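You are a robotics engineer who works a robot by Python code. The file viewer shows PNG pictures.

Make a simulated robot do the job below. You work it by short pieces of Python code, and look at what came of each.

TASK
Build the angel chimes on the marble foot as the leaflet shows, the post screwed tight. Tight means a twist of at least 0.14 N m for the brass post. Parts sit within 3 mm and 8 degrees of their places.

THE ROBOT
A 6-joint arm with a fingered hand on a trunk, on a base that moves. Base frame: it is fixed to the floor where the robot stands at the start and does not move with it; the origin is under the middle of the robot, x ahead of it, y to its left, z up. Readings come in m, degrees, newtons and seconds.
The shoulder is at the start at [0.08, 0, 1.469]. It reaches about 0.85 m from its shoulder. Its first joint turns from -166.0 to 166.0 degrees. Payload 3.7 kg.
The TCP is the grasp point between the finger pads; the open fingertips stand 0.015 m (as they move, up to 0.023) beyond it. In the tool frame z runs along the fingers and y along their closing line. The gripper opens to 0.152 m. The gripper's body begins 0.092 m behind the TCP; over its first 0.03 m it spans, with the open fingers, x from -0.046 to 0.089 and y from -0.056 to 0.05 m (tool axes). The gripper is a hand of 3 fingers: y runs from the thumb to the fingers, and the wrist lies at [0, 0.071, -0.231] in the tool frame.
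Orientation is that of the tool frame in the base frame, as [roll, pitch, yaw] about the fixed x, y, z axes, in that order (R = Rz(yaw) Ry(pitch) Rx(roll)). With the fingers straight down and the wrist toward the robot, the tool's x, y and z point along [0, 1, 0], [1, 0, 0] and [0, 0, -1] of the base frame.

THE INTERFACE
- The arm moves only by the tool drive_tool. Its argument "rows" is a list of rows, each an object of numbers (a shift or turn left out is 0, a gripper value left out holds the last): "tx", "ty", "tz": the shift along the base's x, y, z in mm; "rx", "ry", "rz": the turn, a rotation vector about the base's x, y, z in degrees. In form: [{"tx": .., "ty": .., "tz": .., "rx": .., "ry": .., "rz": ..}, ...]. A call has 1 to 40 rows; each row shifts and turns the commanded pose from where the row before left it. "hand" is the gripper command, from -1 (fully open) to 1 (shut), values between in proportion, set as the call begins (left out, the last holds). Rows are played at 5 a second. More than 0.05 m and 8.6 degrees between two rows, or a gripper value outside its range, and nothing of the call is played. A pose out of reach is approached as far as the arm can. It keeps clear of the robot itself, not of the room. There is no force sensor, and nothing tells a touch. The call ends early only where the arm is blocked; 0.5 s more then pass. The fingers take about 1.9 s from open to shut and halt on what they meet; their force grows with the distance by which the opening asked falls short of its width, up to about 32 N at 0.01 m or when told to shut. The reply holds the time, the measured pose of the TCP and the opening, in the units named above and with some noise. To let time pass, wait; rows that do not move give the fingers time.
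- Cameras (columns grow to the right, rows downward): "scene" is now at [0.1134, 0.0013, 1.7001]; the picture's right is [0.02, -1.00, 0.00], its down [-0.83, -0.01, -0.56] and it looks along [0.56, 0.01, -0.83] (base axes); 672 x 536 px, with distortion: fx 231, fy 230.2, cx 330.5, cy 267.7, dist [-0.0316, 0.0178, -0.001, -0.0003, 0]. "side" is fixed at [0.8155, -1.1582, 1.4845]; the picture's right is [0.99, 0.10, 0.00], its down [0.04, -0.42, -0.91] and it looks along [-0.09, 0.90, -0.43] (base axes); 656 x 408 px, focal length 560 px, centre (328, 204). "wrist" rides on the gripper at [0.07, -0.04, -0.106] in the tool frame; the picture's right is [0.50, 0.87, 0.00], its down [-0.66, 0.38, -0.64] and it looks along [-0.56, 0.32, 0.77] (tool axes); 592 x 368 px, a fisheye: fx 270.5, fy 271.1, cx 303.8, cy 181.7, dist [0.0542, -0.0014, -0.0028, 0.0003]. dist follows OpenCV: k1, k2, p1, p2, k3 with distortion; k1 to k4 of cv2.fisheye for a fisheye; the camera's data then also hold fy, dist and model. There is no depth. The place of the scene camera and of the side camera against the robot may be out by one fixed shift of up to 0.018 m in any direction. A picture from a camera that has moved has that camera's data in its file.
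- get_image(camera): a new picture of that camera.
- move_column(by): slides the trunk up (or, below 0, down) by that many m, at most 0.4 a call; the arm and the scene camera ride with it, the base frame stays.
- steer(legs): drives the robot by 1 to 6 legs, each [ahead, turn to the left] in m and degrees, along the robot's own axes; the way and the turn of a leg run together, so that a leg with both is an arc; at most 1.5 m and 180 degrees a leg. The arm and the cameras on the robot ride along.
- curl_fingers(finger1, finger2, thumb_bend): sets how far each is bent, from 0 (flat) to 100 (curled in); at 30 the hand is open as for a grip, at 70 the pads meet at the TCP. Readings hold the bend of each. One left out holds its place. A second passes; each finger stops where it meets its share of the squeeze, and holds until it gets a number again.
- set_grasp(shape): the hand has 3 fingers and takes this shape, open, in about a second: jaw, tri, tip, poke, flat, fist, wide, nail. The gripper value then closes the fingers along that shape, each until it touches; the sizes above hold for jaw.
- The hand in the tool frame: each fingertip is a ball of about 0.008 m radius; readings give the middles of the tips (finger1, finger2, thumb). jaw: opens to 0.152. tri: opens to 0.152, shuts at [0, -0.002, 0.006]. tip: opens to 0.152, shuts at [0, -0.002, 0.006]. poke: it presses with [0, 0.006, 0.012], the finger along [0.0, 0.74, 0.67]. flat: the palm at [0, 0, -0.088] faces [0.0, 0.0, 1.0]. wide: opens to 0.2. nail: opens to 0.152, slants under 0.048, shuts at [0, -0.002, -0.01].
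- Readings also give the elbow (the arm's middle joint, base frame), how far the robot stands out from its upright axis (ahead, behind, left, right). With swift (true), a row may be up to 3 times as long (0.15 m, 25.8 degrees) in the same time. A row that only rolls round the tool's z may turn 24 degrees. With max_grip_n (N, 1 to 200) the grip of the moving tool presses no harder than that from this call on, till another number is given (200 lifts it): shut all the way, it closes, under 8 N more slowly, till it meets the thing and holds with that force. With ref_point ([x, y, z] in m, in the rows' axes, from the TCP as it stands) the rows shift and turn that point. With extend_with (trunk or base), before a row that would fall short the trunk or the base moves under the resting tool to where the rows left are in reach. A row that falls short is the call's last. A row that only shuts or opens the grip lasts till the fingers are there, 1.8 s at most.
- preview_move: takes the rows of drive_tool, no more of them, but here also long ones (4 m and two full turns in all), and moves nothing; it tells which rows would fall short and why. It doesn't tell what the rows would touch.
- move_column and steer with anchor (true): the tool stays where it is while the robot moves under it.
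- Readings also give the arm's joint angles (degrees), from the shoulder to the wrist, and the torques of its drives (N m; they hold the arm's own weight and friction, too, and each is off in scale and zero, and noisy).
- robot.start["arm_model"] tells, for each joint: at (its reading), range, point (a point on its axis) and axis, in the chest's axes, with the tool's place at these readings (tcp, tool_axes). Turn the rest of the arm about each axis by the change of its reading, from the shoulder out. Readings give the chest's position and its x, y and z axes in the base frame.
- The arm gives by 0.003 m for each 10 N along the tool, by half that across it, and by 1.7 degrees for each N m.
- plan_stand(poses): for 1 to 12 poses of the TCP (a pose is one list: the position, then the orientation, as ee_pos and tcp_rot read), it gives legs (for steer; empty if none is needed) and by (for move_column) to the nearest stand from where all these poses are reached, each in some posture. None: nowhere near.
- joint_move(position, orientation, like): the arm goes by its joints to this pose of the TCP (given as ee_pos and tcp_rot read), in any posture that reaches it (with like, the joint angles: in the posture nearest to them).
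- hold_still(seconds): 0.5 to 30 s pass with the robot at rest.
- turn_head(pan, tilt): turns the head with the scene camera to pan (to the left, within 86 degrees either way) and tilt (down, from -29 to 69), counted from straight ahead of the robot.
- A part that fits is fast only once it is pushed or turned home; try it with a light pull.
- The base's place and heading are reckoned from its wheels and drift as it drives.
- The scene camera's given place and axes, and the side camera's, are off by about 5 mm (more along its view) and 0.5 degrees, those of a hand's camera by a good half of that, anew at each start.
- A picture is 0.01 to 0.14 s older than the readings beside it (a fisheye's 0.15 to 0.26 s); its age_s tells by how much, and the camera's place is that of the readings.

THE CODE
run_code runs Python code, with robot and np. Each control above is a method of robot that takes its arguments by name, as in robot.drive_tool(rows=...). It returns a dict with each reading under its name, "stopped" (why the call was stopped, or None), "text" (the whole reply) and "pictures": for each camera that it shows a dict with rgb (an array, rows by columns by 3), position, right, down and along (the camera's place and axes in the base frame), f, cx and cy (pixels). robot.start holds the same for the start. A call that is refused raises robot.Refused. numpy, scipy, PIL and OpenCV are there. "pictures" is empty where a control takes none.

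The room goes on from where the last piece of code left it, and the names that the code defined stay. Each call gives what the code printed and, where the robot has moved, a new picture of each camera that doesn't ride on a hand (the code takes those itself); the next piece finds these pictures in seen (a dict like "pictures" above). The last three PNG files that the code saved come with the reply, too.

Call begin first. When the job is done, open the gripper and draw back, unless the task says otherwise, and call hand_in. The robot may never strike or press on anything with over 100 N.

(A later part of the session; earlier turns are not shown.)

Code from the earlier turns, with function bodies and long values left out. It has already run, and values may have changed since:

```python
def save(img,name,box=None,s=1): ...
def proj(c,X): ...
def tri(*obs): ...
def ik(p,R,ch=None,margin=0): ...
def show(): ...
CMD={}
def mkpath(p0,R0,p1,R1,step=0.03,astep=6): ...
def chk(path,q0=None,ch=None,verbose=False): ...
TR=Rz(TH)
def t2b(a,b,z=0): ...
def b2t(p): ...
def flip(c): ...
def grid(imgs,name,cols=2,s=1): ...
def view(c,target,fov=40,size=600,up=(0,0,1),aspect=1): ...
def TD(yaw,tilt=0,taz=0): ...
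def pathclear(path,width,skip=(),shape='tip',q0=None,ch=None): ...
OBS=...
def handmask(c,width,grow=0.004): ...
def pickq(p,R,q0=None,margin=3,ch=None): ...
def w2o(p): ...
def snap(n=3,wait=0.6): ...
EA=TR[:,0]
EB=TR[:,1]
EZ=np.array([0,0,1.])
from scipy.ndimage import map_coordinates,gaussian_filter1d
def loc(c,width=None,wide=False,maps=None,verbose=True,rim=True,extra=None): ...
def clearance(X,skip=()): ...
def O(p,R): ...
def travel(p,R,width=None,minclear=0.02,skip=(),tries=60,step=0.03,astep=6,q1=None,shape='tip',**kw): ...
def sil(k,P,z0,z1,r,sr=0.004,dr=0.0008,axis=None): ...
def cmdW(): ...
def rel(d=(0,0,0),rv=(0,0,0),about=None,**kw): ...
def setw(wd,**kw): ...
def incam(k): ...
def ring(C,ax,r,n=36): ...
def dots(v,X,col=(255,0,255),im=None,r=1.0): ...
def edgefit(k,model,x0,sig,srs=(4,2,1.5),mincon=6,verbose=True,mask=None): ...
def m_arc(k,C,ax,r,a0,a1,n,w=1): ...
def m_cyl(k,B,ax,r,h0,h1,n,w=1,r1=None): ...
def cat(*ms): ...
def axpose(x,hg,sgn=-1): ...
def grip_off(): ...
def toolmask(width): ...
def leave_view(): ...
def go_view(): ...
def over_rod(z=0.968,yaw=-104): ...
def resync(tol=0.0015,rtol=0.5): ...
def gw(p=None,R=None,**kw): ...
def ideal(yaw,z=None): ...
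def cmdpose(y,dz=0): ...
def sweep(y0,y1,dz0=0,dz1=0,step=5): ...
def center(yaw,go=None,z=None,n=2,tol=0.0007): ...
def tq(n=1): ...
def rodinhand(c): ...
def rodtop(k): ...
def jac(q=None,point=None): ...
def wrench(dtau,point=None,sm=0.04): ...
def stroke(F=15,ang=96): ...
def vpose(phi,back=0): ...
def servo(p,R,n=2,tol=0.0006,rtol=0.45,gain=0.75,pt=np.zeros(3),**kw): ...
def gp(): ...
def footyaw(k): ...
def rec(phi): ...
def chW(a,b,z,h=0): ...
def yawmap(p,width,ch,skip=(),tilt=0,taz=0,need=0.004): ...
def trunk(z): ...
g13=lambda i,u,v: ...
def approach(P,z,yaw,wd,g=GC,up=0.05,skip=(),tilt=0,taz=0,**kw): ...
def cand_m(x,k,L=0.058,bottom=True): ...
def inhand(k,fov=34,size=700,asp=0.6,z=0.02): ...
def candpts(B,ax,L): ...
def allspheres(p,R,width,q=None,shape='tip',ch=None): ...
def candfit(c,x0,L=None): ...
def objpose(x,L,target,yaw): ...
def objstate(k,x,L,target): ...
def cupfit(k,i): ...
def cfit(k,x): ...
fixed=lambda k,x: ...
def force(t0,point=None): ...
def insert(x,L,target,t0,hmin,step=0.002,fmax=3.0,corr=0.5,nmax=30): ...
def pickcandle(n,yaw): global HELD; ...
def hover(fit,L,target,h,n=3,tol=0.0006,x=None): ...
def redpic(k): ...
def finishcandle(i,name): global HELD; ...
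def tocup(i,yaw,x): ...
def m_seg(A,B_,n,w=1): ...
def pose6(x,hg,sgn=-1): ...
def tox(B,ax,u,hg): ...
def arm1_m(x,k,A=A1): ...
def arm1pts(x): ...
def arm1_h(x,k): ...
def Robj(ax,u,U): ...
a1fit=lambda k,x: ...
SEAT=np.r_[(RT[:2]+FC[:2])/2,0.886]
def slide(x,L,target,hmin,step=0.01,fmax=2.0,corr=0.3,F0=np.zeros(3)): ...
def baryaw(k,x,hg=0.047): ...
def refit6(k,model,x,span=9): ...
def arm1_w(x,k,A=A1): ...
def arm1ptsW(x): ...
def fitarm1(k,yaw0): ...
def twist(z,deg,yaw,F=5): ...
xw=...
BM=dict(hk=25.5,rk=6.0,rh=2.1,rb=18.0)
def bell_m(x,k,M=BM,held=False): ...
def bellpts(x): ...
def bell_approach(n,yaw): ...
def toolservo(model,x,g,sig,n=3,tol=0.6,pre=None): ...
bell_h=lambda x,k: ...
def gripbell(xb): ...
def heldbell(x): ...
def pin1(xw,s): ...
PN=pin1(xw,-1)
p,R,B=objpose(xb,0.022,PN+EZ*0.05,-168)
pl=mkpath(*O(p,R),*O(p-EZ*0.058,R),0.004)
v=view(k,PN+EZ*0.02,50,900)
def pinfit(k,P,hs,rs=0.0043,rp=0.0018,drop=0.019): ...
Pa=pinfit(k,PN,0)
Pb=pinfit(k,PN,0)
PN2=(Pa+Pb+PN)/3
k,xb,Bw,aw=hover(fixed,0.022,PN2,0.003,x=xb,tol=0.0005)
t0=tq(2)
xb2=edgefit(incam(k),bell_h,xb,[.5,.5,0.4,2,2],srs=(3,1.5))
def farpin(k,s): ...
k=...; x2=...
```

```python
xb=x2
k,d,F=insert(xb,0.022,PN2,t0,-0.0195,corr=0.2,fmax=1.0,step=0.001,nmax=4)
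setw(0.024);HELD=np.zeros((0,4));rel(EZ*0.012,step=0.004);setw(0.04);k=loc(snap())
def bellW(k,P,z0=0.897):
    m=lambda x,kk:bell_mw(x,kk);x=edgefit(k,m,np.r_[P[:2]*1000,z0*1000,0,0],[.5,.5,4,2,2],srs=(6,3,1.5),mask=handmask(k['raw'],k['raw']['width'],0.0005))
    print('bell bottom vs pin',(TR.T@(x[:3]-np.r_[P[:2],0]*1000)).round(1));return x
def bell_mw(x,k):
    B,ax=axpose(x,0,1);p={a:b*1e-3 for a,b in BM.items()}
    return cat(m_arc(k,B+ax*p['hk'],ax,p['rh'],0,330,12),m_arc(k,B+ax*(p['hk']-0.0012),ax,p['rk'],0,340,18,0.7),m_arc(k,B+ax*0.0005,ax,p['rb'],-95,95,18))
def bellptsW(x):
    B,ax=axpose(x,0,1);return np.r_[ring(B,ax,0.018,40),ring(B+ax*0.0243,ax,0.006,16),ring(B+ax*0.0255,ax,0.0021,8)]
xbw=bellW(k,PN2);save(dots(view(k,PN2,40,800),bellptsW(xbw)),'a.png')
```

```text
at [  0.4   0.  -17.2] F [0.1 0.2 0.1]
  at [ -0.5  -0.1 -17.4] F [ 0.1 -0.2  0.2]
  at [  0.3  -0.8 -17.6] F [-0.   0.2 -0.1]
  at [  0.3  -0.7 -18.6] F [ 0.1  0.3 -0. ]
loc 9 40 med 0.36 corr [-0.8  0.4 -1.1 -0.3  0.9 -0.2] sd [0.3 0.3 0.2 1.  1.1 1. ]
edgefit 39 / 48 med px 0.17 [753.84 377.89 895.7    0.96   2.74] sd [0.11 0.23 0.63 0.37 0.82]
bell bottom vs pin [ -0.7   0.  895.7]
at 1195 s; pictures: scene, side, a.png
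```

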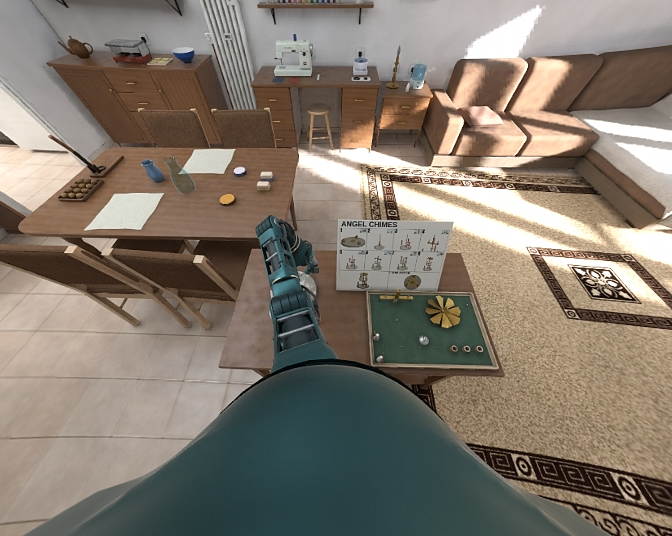

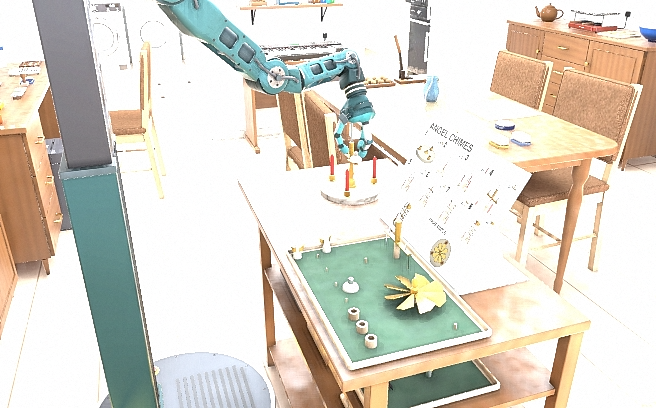

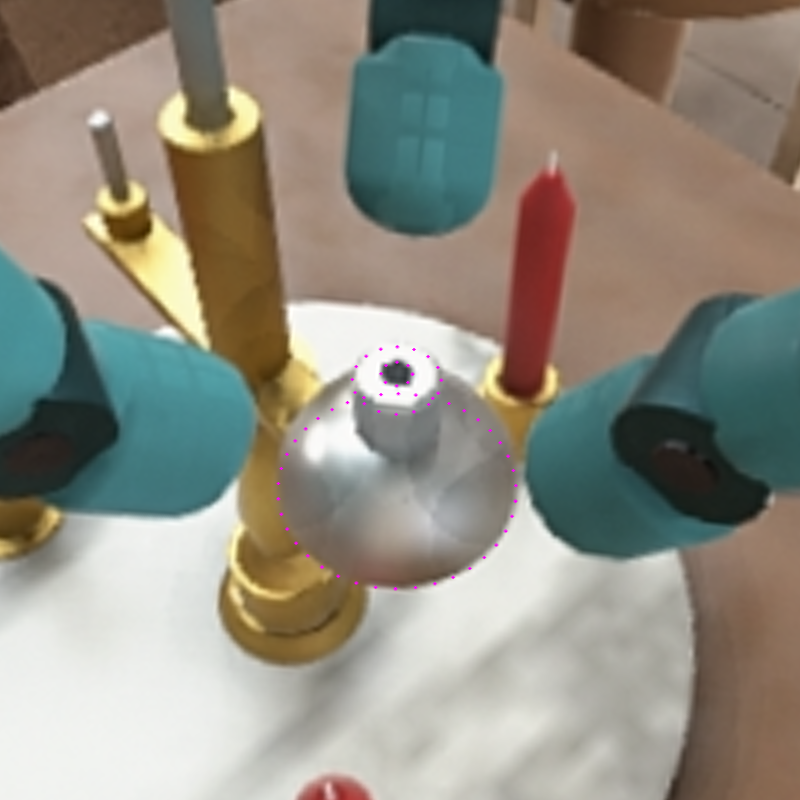

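```python
import inspect,glob
import os
names=['bell_approach','bell_m','toolservo','gripbell','heldbell','objpose','pinfit','hover','insert','slide','bellW','pin1','fitarm1','twist','travel','approach','rel','TD','objstate','edgefit','m_arc','m_cyl','m_seg','axpose','pose6','tox','Robj','Ralign','loc','snap','tri','ff','g13','grid','flip','save','view','sideview','inhand','incam','dots','ring','findview','show','yawmap','pathclear','clearance','handspheres','setw','hand','trunk','force','wrench','tq','refit6','baryaw','arm1_h','arm1pts','cat','axisfit','sil','station']
alltxt={f:open(f).read() for f in sorted(glob.glob('lib*.py'),key=lambda s:int(s[3:-3]))}
missing=[]
for n in names:
    try:
        s=inspect.getsource(globals()[n]); 
    except Exception as e:
        s=None
    if s is None: missing.append(n)
print(missing)
print({f:len(t) for f,t in alltxt.items()})
import re
for f,t in alltxt.items(): print(f,re.findall(r'^def (\w+)',t,flags=re.M))
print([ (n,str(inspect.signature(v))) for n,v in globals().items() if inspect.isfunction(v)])
```

```text
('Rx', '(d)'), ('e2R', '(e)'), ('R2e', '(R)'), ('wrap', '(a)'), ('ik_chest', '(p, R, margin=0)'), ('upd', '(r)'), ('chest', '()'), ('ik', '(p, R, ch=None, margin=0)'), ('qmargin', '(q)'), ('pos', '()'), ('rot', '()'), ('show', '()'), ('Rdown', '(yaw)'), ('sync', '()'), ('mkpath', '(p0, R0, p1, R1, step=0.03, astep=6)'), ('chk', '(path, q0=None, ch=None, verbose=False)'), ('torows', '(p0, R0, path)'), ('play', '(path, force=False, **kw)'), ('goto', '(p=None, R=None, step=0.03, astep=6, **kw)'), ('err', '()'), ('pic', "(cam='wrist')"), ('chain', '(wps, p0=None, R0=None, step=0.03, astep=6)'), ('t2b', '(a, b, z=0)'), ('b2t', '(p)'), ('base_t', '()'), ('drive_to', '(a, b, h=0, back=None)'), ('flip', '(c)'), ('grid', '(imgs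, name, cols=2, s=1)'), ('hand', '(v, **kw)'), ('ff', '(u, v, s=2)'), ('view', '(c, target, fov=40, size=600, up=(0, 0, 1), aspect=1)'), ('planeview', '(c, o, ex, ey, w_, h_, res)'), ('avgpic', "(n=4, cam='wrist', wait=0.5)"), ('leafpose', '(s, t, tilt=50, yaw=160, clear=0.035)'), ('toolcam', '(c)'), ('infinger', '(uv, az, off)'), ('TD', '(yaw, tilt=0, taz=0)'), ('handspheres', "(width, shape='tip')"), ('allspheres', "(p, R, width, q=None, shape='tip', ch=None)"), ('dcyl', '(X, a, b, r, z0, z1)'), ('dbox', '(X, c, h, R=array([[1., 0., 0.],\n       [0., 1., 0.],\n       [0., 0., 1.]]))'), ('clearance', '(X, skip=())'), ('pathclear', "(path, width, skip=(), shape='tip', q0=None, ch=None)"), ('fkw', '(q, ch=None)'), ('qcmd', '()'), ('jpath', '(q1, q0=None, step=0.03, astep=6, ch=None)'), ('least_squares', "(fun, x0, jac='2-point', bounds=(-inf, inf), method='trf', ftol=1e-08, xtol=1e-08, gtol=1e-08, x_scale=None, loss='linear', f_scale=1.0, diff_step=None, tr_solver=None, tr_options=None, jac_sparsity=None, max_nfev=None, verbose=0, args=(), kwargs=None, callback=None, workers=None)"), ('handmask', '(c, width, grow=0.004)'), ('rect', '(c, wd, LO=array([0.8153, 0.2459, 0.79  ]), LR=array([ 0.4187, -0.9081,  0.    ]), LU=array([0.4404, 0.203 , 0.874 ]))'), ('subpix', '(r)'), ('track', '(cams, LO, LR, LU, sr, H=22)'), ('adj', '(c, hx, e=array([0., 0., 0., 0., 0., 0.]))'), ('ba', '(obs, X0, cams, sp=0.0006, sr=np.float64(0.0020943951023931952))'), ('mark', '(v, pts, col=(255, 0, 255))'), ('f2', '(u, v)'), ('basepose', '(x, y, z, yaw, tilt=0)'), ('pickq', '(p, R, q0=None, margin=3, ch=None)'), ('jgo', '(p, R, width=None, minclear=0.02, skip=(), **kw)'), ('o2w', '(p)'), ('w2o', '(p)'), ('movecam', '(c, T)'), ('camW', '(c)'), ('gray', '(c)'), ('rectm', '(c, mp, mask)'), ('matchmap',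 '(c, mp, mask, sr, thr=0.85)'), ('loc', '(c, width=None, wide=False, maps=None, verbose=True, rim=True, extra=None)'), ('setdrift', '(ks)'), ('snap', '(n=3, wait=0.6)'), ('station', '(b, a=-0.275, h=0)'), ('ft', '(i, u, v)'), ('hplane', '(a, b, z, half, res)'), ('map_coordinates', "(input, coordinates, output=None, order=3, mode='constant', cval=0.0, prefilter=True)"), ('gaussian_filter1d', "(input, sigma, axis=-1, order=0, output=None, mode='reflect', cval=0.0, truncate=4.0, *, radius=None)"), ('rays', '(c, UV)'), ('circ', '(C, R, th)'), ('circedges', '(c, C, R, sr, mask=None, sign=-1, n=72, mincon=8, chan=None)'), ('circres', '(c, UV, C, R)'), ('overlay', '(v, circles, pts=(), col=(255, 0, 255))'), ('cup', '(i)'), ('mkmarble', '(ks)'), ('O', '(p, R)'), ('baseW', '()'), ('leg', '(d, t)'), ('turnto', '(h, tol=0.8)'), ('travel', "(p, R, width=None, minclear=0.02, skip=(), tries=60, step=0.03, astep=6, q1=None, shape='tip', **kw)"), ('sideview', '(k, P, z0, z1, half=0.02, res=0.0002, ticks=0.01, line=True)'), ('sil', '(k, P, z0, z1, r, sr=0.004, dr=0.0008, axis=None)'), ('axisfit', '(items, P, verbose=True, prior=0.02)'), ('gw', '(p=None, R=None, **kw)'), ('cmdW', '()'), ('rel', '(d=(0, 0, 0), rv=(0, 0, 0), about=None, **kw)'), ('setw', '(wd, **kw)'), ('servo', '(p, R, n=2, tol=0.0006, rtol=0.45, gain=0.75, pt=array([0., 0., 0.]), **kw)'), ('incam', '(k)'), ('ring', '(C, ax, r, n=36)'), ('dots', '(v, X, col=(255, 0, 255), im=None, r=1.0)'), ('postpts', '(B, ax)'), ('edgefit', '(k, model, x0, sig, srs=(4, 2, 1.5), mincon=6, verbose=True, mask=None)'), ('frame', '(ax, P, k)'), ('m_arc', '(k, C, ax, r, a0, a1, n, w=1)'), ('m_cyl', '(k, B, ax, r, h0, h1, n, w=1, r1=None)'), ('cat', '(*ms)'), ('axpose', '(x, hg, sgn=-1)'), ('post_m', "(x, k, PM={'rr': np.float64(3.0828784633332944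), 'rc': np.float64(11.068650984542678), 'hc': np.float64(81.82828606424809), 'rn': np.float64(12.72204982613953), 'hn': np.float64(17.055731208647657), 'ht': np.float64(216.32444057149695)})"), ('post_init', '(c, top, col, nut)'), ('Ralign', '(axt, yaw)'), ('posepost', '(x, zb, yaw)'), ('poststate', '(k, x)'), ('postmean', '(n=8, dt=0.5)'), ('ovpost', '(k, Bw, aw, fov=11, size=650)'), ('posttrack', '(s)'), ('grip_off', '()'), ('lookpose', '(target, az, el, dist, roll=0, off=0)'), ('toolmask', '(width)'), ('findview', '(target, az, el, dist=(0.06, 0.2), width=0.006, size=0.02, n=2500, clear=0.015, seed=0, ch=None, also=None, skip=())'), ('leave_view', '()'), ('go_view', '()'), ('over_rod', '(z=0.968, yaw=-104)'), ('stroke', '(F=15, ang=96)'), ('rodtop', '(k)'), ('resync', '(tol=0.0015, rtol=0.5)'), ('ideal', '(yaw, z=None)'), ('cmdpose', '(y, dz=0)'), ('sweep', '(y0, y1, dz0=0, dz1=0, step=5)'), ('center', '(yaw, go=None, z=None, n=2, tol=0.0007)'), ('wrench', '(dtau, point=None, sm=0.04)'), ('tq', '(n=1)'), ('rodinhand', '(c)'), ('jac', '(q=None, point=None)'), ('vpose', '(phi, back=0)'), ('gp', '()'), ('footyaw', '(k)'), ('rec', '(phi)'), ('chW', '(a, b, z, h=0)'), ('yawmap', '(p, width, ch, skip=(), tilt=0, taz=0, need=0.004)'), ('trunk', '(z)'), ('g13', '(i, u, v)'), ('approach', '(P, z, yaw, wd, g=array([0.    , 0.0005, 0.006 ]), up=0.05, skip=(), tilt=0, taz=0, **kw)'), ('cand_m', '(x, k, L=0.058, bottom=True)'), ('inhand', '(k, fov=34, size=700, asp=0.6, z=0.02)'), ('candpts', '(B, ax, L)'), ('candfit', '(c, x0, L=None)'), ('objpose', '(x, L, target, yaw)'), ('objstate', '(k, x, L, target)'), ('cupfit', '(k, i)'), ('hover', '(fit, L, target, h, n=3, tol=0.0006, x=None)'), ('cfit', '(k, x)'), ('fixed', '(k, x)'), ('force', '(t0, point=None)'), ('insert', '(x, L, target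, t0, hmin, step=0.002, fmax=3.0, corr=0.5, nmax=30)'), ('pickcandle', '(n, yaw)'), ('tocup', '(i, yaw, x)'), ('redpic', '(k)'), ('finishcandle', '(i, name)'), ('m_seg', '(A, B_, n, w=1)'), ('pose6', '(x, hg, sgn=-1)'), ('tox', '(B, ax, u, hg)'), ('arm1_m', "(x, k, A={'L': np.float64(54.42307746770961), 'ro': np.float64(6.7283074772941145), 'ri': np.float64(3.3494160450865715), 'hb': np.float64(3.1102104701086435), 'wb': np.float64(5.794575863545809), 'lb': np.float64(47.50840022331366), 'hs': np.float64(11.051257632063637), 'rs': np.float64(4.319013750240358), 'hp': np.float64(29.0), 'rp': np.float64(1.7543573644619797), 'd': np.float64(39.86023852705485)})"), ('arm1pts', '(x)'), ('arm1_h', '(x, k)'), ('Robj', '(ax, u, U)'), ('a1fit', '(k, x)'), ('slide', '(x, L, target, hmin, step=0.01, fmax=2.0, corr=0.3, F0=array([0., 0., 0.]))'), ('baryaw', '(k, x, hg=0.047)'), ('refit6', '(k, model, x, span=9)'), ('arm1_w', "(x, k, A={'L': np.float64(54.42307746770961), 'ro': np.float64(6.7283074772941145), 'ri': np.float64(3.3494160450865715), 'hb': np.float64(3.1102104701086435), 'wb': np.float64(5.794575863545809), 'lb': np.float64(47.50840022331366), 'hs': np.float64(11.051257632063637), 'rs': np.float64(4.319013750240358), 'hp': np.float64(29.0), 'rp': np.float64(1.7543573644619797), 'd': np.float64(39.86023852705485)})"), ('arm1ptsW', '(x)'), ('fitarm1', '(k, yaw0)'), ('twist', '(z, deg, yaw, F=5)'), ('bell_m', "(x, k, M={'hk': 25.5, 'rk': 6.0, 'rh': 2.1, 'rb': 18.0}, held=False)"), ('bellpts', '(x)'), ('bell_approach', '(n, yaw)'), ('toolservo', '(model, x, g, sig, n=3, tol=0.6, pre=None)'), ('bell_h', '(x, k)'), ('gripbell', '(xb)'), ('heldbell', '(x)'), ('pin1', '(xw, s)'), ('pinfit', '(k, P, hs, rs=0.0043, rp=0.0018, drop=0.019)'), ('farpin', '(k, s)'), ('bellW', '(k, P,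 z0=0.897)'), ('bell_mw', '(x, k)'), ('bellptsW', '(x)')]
at 1195 s; pictures: none, as the robot has not moved
```

```python
OBS['bellR']=('c',0.3236,0.722,0.018,0.893,0.91);OBS['bellRk']=('c',0.3236,0.722,0.006,0.89,0.923)
show()
print(b2t(cmdW()[0]))
print(pathclear(mkpath(CMD['p'],CMD['R'],CMD['p']+EZ*0.03,CMD['R'],0.005),0.04,skip=('bellRk','bellR')))
print(chk(mkpath(CMD['p'],CMD['R'],CMD['p']+EZ*0.1,CMD['R'],0.005)))
print(pathclear(mkpath(CMD['p'],CMD['R'],CMD['p']+EZ*0.1,CMD['R'],0.005),0.04,skip=('bellRk','bellR')))
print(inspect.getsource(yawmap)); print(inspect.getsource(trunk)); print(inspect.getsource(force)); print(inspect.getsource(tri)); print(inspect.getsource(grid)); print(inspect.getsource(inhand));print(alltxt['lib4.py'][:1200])
```

```text
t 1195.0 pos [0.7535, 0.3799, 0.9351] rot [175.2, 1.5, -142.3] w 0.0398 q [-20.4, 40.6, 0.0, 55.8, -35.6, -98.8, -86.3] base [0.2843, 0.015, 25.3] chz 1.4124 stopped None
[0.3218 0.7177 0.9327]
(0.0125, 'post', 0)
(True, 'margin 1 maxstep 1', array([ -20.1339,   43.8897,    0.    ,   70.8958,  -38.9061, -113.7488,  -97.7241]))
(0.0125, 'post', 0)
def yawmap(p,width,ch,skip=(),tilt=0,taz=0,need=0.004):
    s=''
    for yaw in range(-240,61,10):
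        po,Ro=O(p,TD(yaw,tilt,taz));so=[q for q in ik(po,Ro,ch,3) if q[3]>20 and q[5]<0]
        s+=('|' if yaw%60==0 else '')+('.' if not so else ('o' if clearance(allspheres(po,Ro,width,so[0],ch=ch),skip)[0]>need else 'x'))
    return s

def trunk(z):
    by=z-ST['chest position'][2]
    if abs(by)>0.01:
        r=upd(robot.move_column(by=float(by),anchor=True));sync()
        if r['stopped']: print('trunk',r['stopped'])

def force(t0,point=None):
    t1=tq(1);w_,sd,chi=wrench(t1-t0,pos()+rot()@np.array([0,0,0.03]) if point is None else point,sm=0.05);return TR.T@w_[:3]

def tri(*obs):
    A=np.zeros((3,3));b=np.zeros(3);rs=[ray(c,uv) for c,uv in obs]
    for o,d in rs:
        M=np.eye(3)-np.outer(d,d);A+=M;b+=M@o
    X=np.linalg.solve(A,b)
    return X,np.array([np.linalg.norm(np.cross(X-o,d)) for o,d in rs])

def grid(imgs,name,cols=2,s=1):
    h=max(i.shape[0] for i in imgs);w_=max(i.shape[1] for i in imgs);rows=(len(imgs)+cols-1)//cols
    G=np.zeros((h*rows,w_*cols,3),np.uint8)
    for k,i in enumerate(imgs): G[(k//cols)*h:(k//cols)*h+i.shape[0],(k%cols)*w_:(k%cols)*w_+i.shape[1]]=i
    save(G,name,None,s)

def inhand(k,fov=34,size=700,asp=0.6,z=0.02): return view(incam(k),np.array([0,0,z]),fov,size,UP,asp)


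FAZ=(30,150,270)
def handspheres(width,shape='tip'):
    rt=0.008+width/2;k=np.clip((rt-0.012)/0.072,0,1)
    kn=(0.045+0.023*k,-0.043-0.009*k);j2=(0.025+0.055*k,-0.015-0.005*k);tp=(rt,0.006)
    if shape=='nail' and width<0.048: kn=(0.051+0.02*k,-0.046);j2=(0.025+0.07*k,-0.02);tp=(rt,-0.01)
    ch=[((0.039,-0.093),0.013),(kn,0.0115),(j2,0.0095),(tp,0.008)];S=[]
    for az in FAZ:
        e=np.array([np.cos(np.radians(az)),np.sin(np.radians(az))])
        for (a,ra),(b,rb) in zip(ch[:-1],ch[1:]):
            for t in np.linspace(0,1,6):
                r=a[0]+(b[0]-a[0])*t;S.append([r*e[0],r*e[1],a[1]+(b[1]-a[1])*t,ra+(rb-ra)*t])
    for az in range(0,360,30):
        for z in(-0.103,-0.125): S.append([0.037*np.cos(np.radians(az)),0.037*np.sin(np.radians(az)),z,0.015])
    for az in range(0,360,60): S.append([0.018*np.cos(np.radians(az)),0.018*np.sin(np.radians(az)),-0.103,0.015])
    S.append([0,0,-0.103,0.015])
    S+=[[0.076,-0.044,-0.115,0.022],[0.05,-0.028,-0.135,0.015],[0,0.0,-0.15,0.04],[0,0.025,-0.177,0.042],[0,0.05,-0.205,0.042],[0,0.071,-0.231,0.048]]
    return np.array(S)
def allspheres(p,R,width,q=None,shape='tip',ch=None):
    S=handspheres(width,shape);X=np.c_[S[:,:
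at 1195 s; pictures: none, as the robot has not moved
```

```python
rel(EZ*0.04,step=0.008)
k1=loc(snap(),verbose=False);x=bellW(k1,pin1(xw,-1))
rel(EZ*0.05,step=0.012)
k2=loc(snap(),verbose=False);show()
xw=fitarm1(k2,-2)
grid([dots(view(k1,pin1(xw,-1),35,600,EZ),bellptsW(x)),dots(view(k2,SEAT+EZ*0.02,50,600,EZ),arm1ptsW(xw))],'a.png')
```

```text
edgefit 45 / 48 med px 0.16 [754.02 377.94 895.35   0.36   1.82] sd [0.13 0.28 0.88 0.39 0.71]
bell bottom vs pin [ -0.6  -0.  895.3]
t 1199.0 pos [0.7551, 0.3787, 1.0253] rot [175.2, 1.5, -142.3] w 0.04 q [-20.2, 43.2, 0.0, 70.6, -38.5, -112.6, -97.3] base [0.2842, 0.015, 25.3] chz 1.4124 stopped None
arm1 offset [ 0.1 -0.2 -0. ] tilt [-0.1  0.1] yaw -0.8
at 1199 s; pictures: scene, side, a.png
```

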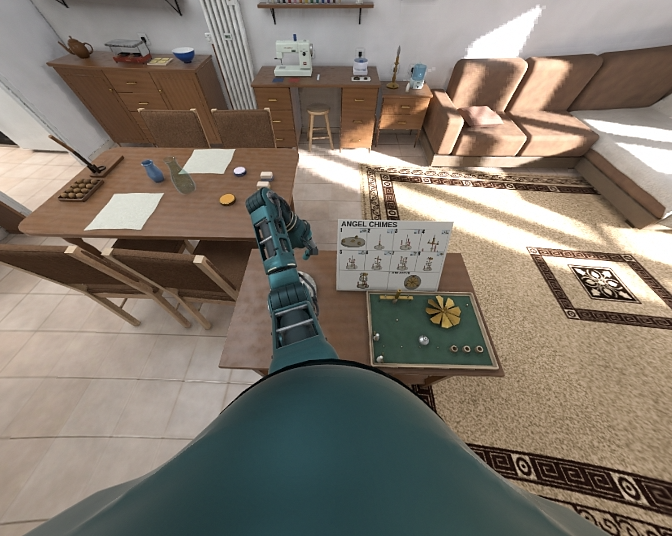

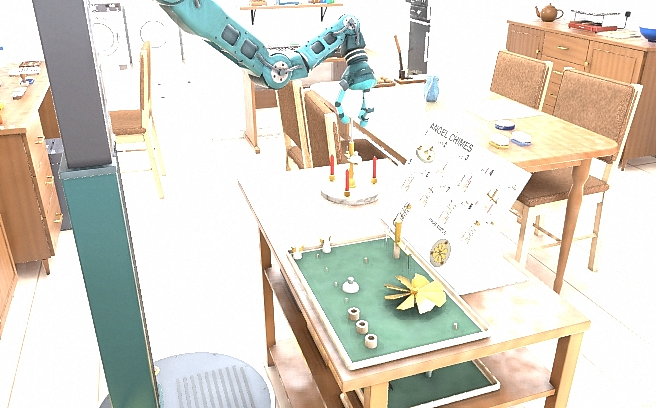

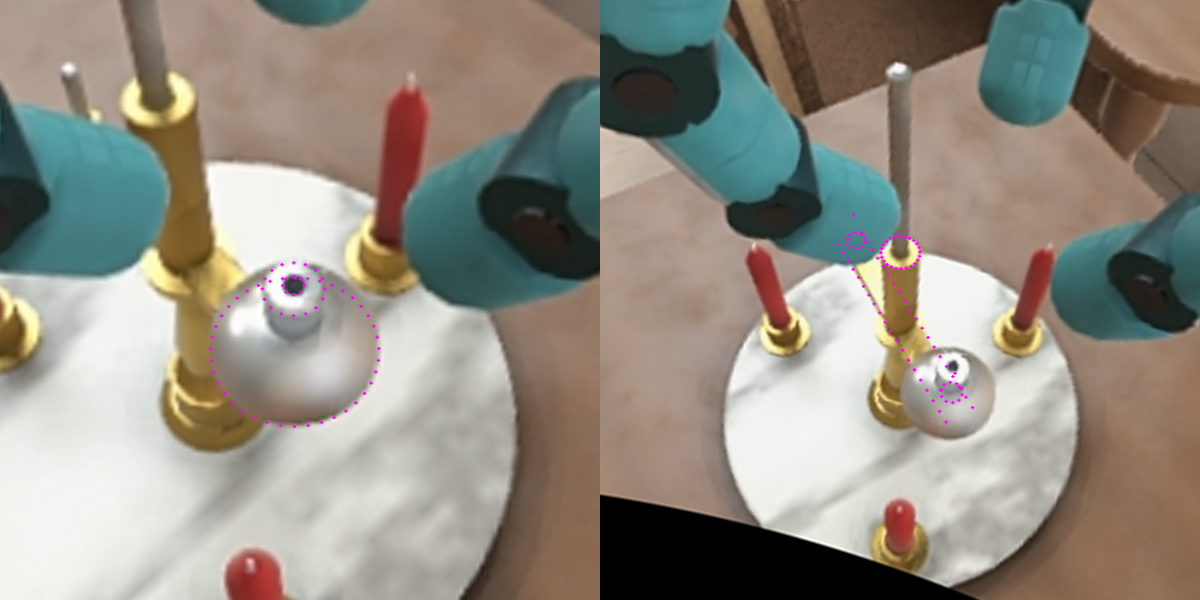

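```python
rel(EZ*0.02,step=0.012)
travel(t2b(0.2,0.56,1.03),TD(-150),step=0.025)
k,xb,Pn,R,g=bell_approach('bell2',-170);show()
```

```text
Traceback (most recent call last):
  File "code119", line 1, in <module>
    rel(EZ*0.02,step=0.012)
    ~~~^^^^^^^^^^^^^^^^^^^^
RuntimeError: path: no ik at 1/2
at 1199 s; pictures: none, as the robot has not moved
```

```python
pc,Rc=cmdW()
p1=pc-EB*0.04-EA*0.03
path=mkpath(CMD['p'],CMD['R'],*O(p1,Rc),0.01);print(chk(path),pathclear(path,0.04))
gw(p1,Rc,step=0.012)
travel(t2b(0.2,0.56,1.0),TD(-150),step=0.025)
k,xb,Pn,R,g=bell_approach('bell2',-170);show()
```

```text
(False, 'no ik at 3/5', array([ -18.231 ,   38.7812,    0.    ,   78.8469,  -39.4751, -114.8732, -101.147 ])) (0.0237, 'post', 0)
Traceback (most recent call last):
  File "code120", line 4, in <module>
    gw(p1,Rc,step=0.012)
    ~~^^^^^^^^^^^^^^^^^^
RuntimeError: path: no ik at 3/5
at 1199 s; pictures: none, as the robot has not moved
```

```python
p1=pc-EB*0.05-EA*0.03-EZ*0.015
path=mkpath(CMD['p'],CMD['R'],*O(p1,Rc),0.01);ok=chk(path);cl=pathclear(path,0.04);print(ok,cl)
assert ok[0] and cl[0]>0.015
gw(p1,Rc,step=0.012)
travel(t2b(0.2,0.56,0.99),TD(-150),step=0.025)
k,xb,Pn,R,g=bell_approach('bell2',-170);show()
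```

```text
(True, 'margin 1 maxstep 2', array([ -15.6893,   34.5994,    0.    ,   83.4685,  -39.1997, -113.7886, -103.3605])) (0.0236, 'post', 0)
loc: too few features
  err mm [-2.6  0.8  0.7] deg [ 0.11 -0.05  0.32] n 0
loc: too few features
  err mm [ 0.1  1.6 -0.7] deg [ 0.17 -0.08  0.26] n 0
loc: too few features
edgefit 34 / 48 med px 0.78 [-3.13  1.49 38.88  0.28 -0.5 ] sd [0.2  0.13 0.48 0.19 0.18]
bell vs expected [ 2.4  0.7 -1.8]
t 1210.2 pos [0.7728, -0.12, 0.8442] rot [179.9, 0.0, -145.2] w 0.0369 q [42.0, 15.5, 0.0, 78.5, -26.6, -63.4, -136.0] base [0.2842, 0.0151, 25.3] chz 1.4122 stopped None
at 1210 s; pictures: scene, side, a.png
```

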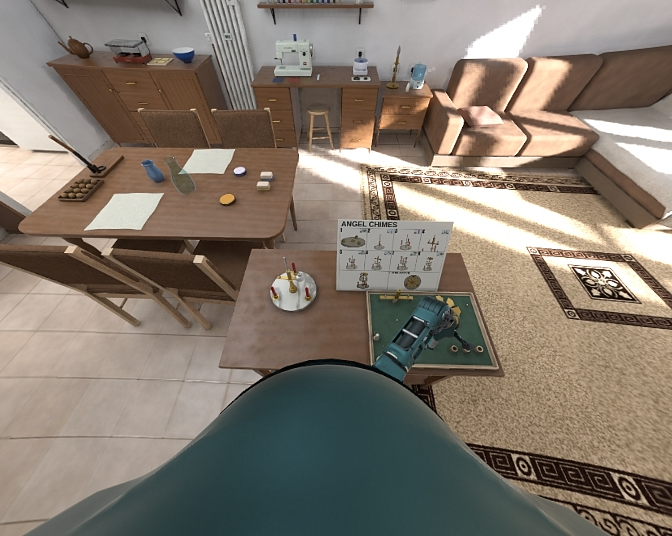

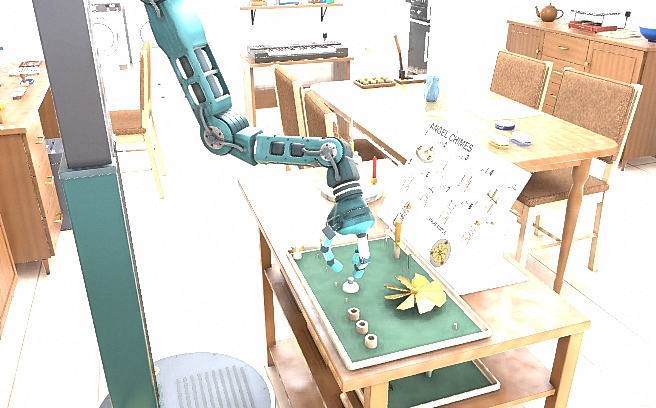

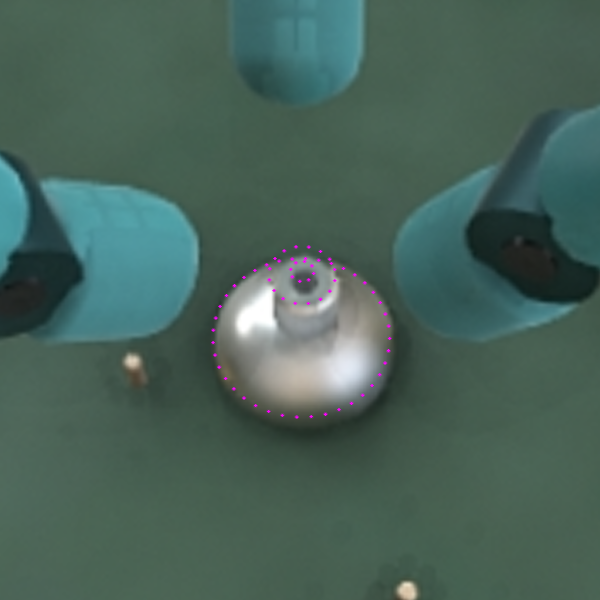

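```python
def fitscore(k,model,x,sr=1.0,mincon=6):
    rgb=k['rgb'].astype(float);X,T,W=model(x,k);uv=proj(k,X);t=proj(k,X+T*1e-4)-uv;t/=np.linalg.norm(t,axis=1)[:,None];n=np.c_[t[:,1],-t[:,0]]
    f=lambda o:np.stack([map_coordinates(rgb[...,i],[uv[:,1]+o*n[:,1],uv[:,0]+o*n[:,0]],order=1,mode='nearest') for i in range(3)],1)
    gq=np.linalg.norm(f(0.7)-f(-0.7),axis=1);return float((np.sqrt(gq)*W).sum()/W.sum())
def multifit(k,model,x0,sig,offs,srs=(3,2,1.2),**kw):
    out=[]
    for o in offs:
        xs=np.array(x0,float);xs[:len(o)]+=o;x=edgefit(k,model,xs,sig,srs=srs,verbose=False,**kw);out.append((fitscore(k,model,x),x))
    out.sort(key=lambda t:-t[0])
    for s,x in out[:3]: print('   %.2f'%s,x.round(1))
    return out[0][1]
offs=[(a,b,0) for a in(-3,0,3) for b in(-3,0,3)]
x0=xb.copy();x0[2]=37.1;x0[3:]=np.degrees((k['Rt'].T@EZ)[:2])
xb=multifit(incam(k),bell_m,x0,[2,2,1,.2,.2],offs)
print(b2t(k['pt']+k['Rt']@(xb[:3]*1e-3)))
save(dots(inhand(k,36,600,1,0.04),bellpts(xb)),'a.png')
```

```text
6.97 [-1.6  0.  39.1  0.2 -0.3]
   4.74 [-4.8  2.3 38.   0.2 -0.2]
   4.56 [-5.4 -1.5 38.6  0.2 -0.3]
[0.1271 0.2582 0.807 ]
at 1210 s; pictures: a.png
```

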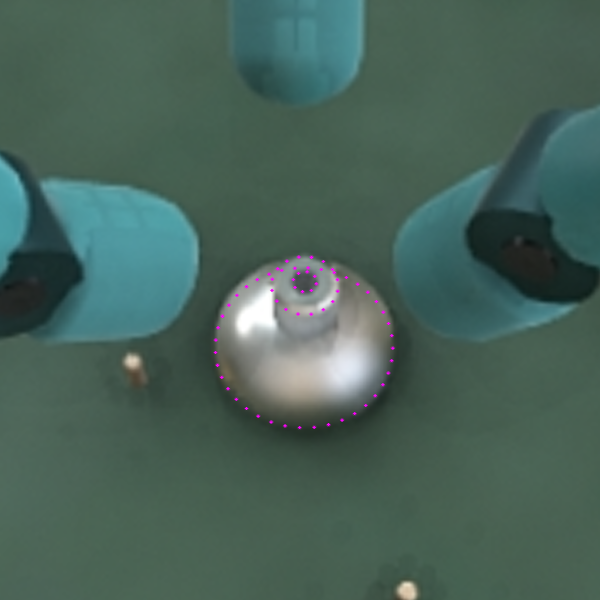

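```python
LASTK=[k]
k,xb=toolservo(bell_m,xb,[0,1,13],[1,1,0.7,.1,.1],n=1)
xb=multifit(incam(k),bell_m,xb,[1.5,1.5,1,.1,.1],[(a,b,0) for a in(-2,0,2) for b in(-2,0,2)])
save(dots(inhand(k,36,600,1,0.02),bellpts(xb)),'a.png');show()
```

```text
loc: too few features
  in tool [ 0.6  1.7 12.8  0.2 -0.2] predicted [ 0.9  1.2 13.4] z world 807.6
   8.07 [ 0.8  1.7 12.5  0.3 -0.2]
   8.07 [ 0.7  1.7 12.5  0.3 -0.2]
   8.07 [ 0.6  1.7 12.7  0.3 -0.2]
t 1212.3 pos [0.7756, -0.1209, 0.8203] rot [179.9, 0.0, -145.2] w 0.0369 q [42.0, 16.6, 0.0, 71.4, -28.2, -58.0, -132.8] base [0.2842, 0.0151, 25.3] chz 1.4122 stopped None
at 1212 s; pictures: scene, side, a.png
```

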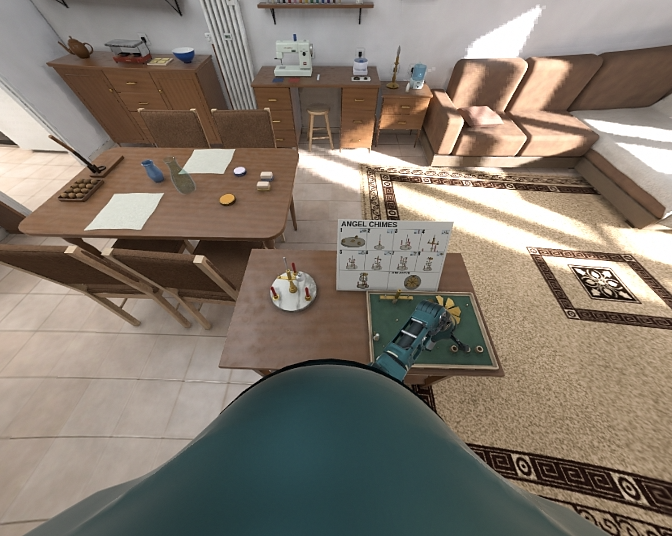

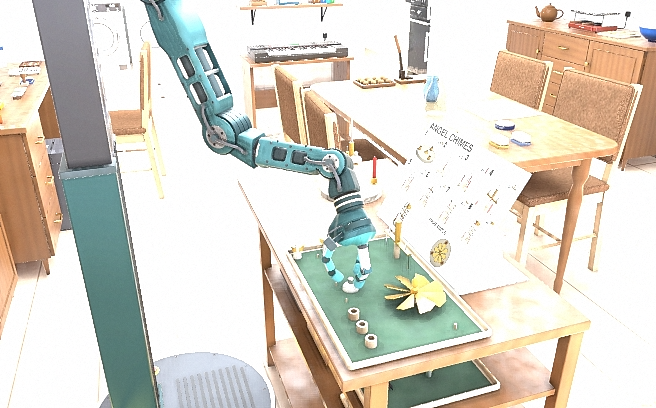

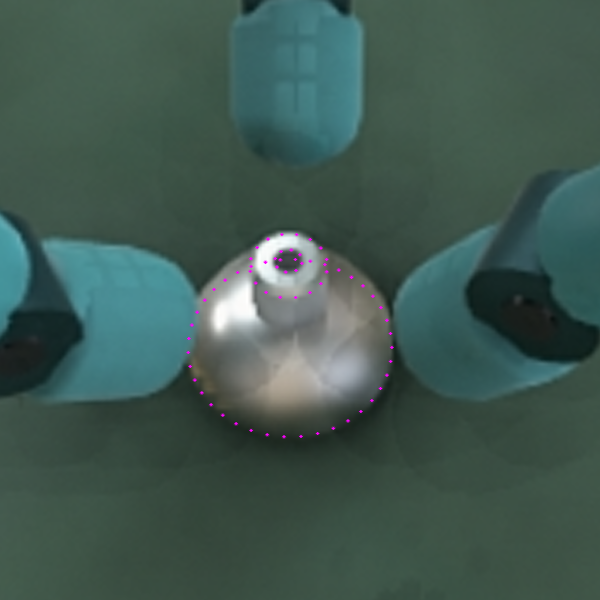

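```python
k,xb=toolservo(bell_m,xb,[0,1,6.2],[1,1,0.7,.1,.1],n=3)
assert np.linalg.norm(xb[:3]-[0,1,6.2])<1.6
xb=gripbell(xb);print(xb.round(1));show()
```

```text
loc: too few features
  in tool [ 0.9  1.3  5.7  0.3 -0.2] predicted [0.9 1.9 6.1] z world 808.3
loc: too few features
  in tool [-0.6  0.4  6.5  0.3 -0.2] predicted [-1.  -0.9  6.8] z world 808.7
loc: too few features
  in tool [ 0.8  1.4  5.7  0.3 -0.1] predicted [-0.   1.9  5.9] z world 808.9
[[0.0108, 0.006, 0.0055], [-0.0103, 0.0058, 0.0062], [0.0009, -0.0122, 0.006]] 0.0082
edgefit 43 / 48 med px 0.17 [ 0.19  1.56  5.71 -0.15 -0.09] sd [0.33 0.2  0.53 0.57 0.44]
edgefit 41 / 48 med px 0.18 [ 0.39  1.75  5.69 -0.46 -0.97] sd [0.25 0.16 0.41 0.5  0.52]
[[0.0108, 0.006, 0.0055], [-0.0103, 0.0058, 0.0062], [0.0009, -0.0122, 0.006]] 0.0082
[ 0.4  1.7  5.7 -0.5 -1. ]
t 1221.5 pos [0.7759, -0.1226, 0.8541] rot [179.9, 0.0, -145.2] w 0.0082 q [42.3, 16.1, 0.0, 79.4, -26.2, -64.6, -137.0] base [0.2842, 0.0151, 25.3] chz 1.4122 stopped None
at 1222 s; pictures: scene, side, a.png
```

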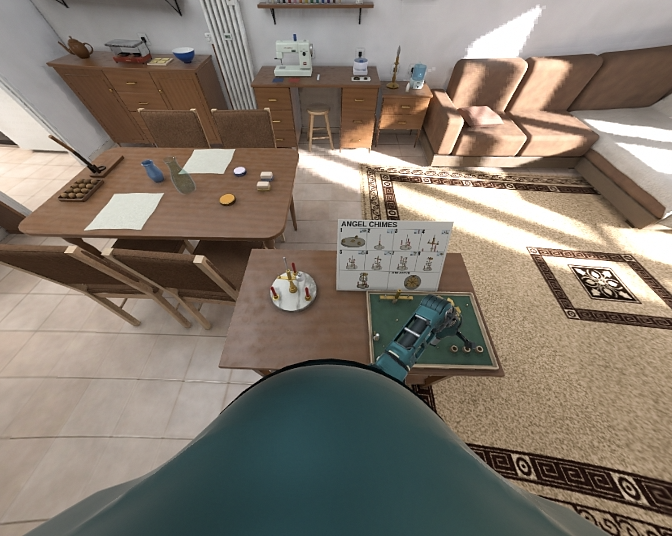

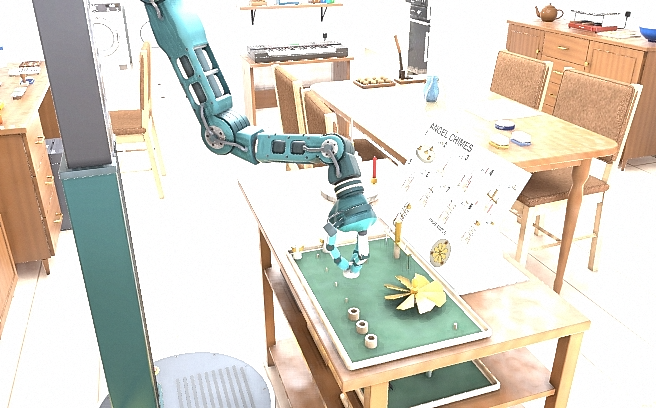

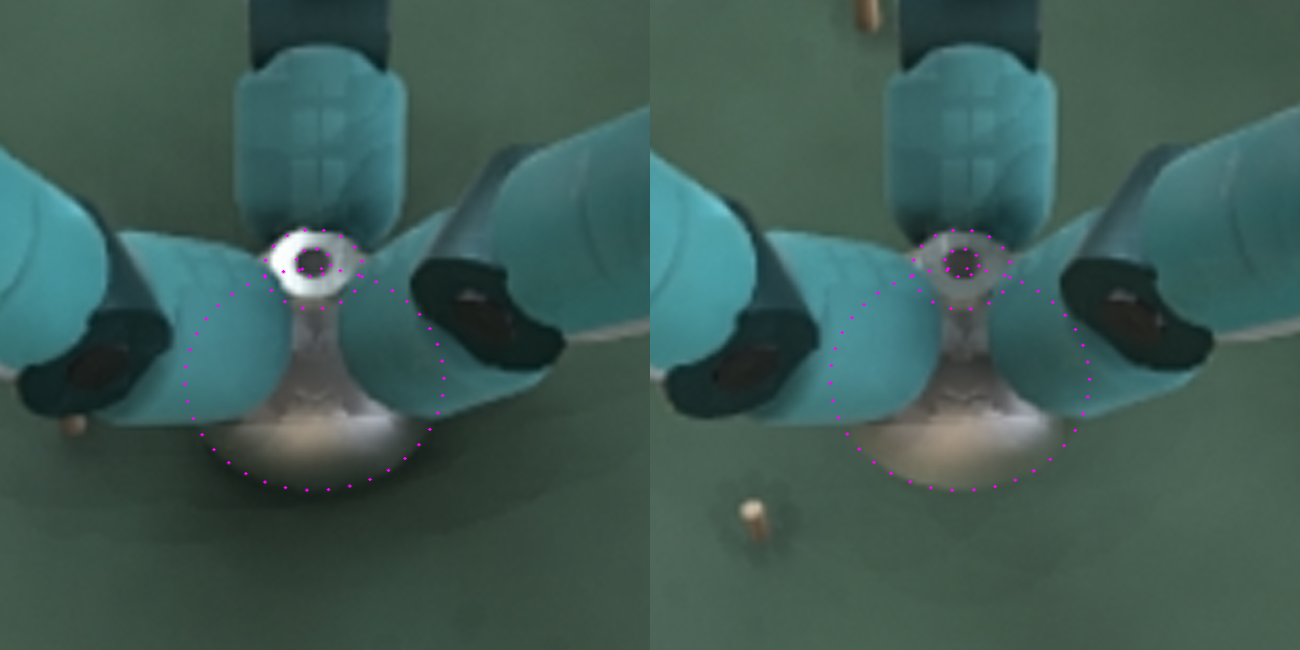

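```python
OBS.pop('bell2');OBS.pop('bell2k');HELD=heldbell(xb)
PN=pin1(xw,+1);print(b2t(PN))
for yaw in range(-175,-85,5):
    s=''
    for h in(0.05,0.02,0.003,-0.008,-0.015,-0.018):
        p,R_,B=objpose(xb,0.022,PN+EZ*h,yaw);po,Ro=O(p,R_);so=[q for q in ik(po,Ro,None,2) if q[3]>20 and q[5]<0]
        if not so: s+='   noik    ';continue
        c=clearance(allspheres(po,Ro,0.0082,so[0]),('pinL','barA'));s+=' %5.1f %-5s'%(c[0]*1000,c[1])
    po,Ro=O(p,R_);c=clearance(allspheres(po,Ro,0.026),('pinL','barA'))
    print(yaw,s,'open %.1f'%(c[0]*1000),c[1])
```

```text
[0.3244 0.8019 0.9159]
-175   -6.1 post    noik       noik       noik       noik       noik     open -12.0 post
-170   -3.9 post   -5.9 post    noik       noik       noik       noik     open -8.7 post
-165   -1.2 post   -2.5 post   -4.0 post    noik       noik       noik     open -5.2 post
-160    1.6 post    0.9 post   -0.5 post   -1.2 post    noik       noik     open -6.0 post
-155    4.6 post    4.2 post    3.0 post    2.2 post   -3.9 post   -6.9 post  open -6.9 post
-150    7.6 post    7.5 post    6.4 post    3.0 post   -4.0 post   -7.0 post  open -7.0 post
-145   10.6 post   10.6 post    9.8 post    3.1 post   -3.9 post   -6.8 post  open -6.8 post
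-140   13.5 post   13.5 post   13.2 post    3.6 post   -3.1 post   -5.8 post  open -5.8 post
-135   16.3 post   16.0 tubeA  14.5 post    4.0 post   -2.2 post   -4.6 post  open -4.6 post
-130   19.0 post   16.1 tubeA  13.9 post    3.1 post   -3.6 post   -6.4 post  open -6.4 post
-125   19.7 post   15.7 tubeA  13.7 post    2.7 post   -4.3 post   -7.3 post  open -7.3 post
-120   19.4 post   15.4 tubeA  13.7 post    2.7 post   -4.3 post   -7.3 post  open -7.3 post
-115   18.8 post   15.2 tubeA  13.7 post    2.8 post   -4.2 post   -7.1 post  open -7.1 post
-110   16.4 post   15.2 tubeA  14.1 post    3.3 post   -3.3 post   -6.0 post  open -6.0 post
-105   13.8 post   13.8 post   13.8 post    3.6 post   -2.6 post   -5.0 post  open -5.0 post
-100   10.9 post   10.9 post   10.9 post    2.7 post   -4.1 post   -6.8 post  open -6.8 post
-95    8.1 post    8.0 post    7.9 post    2.3 post   -4.7 post   -7.6 post  open -7.6 post
-90    5.3 post    4.8 post    4.5 post    2.3 post   -4.7 post   -7.7 post  open -7.7 post
at 1222 s; pictures: none, as the robot has not moved
```

```python
rel(EZ*0.05,step=0.015)
travel(t2b(0.2,0.56,0.99),TD(-150),step=0.025)
yaw=-135
p,R_,B=objpose(xb,0.022,PN+EZ*0.05,yaw)
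# go round in front of the rod
wp=[(t2b(0.22,0.72,0.995),TD(-140)),(p-EA*0.07+EB*0.02,R_),(p,R_)]
for pw,Rw in wp:
    travel(pw,Rw,step=0.02,minclear=0.025)
k=loc(snap());objstate(k,xb,0.022,PN);show()
xw=fitarm1(k,-1)
save(dots(view(k,SEAT+EZ*0.03+EB*0.02,50,800,EZ),arm1ptsW(xw)),'a.png')
```

```text
loc 1 36 med 0.22 corr [-0.2  0.7  0.1  0.4  0.2 -0.1] sd [0.4 0.4 0.3 1.1 1.1 1.2]
  bottom-target mm [ 0.8 -0.1 49.2] tilt [-0.13  0.15]
t 1233.0 pos [0.7239, 0.4534, 0.9921] rot [-178.9, 0.4, -109.4] w 0.008 q [-30.3, 42.8, 0.0, 62.8, -39.3, -92.0, -111.1] base [0.2827, 0.0156, 25.2] chz 1.4121 stopped None
arm1 offset [-0.1 -0.   1.4] tilt [-0.1 -0.6] yaw -2.1
at 1233 s; pictures: scene, side, a.png
```

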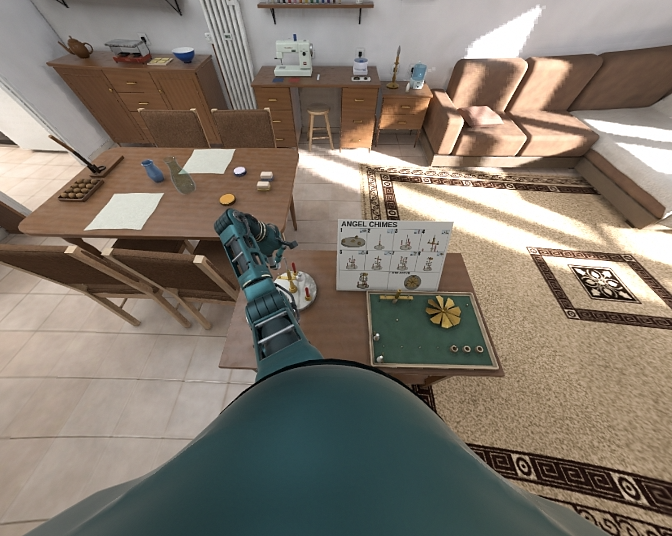

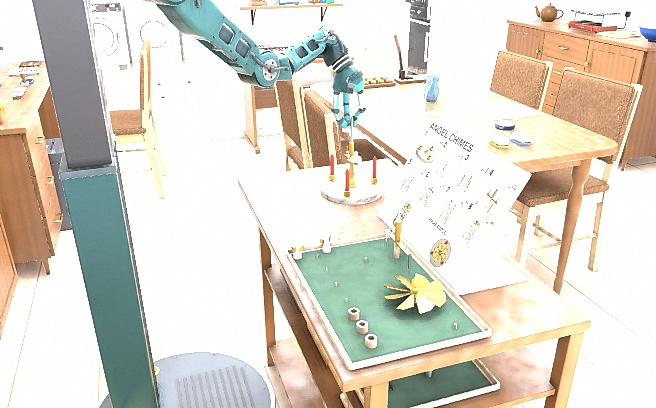

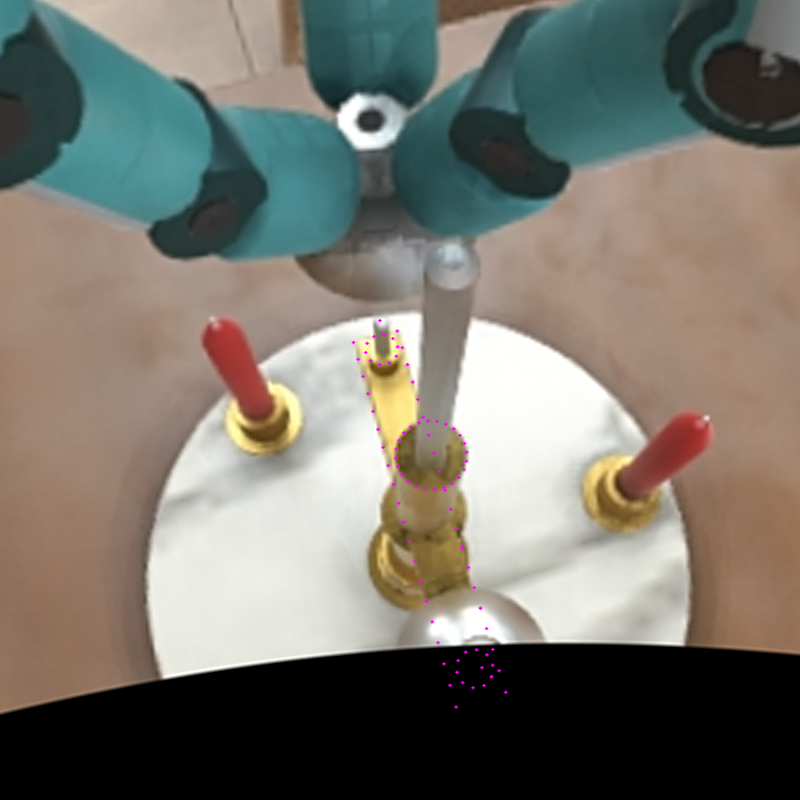

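```python
PN=pin1(xw,+1);print('pin',b2t(PN))
xw0=xw.copy();xw0[:3]=SEAT*1000;xw0[3:5]=0;PN=pin1(xw0,+1);print('pin',b2t(PN))
PNa=pinfit(k,PN,0)
im1=dots(view(k,PN-EZ*0.01,16,500,EZ),np.r_[ring(PNa-EZ*0.0012,EZ,0.0018,10),ring(PNa-EZ*0.019,EZ,0.0043,14)])
rel(-EZ*0.012,step=0.006);k=loc(snap());objstate(k,xb,0.022,PN)
PNb=pinfit(k,PN,0)
im2=dots(view(k,PN-EZ*0.01,16,500,EZ),np.r_[ring(PNb-EZ*0.0012,EZ,0.0018,10),ring(PNb-EZ*0.019,EZ,0.0043,14)])
xb2=edgefit(incam(k),bell_h,xb,[.5,.5,.5,1,1],srs=(2,1.2))
grid([im1,im2],'a.png');print(b2t(PNa),b2t(PNb))
```

```text
pin [0.3249 0.8017 0.9178]
pin [0.3252 0.802  0.916 ]
  pin corr [0.12 0.37 0.  ]
loc 1 36 med 0.25 corr [ 0.1  0.1 -0.5 -0.   0.  -0.1] sd [0.4 0.4 0.3 1.1 1.1 1.2]
  bottom-target mm [ 0.3  0.3 37.3] tilt [-0.08  0.16]
  pin corr [0.26 0.46 0.  ]
edgefit 34 / 48 med px 0.18 [ 0.22  1.57  5.59 -0.76  0.96] sd [0.22 0.15 0.36 0.43 0.6 ]
[0.3253 0.8023 0.916 ] [0.3255 0.8024 0.916 ]
at 1234 s; pictures: scene, side, a.png
```

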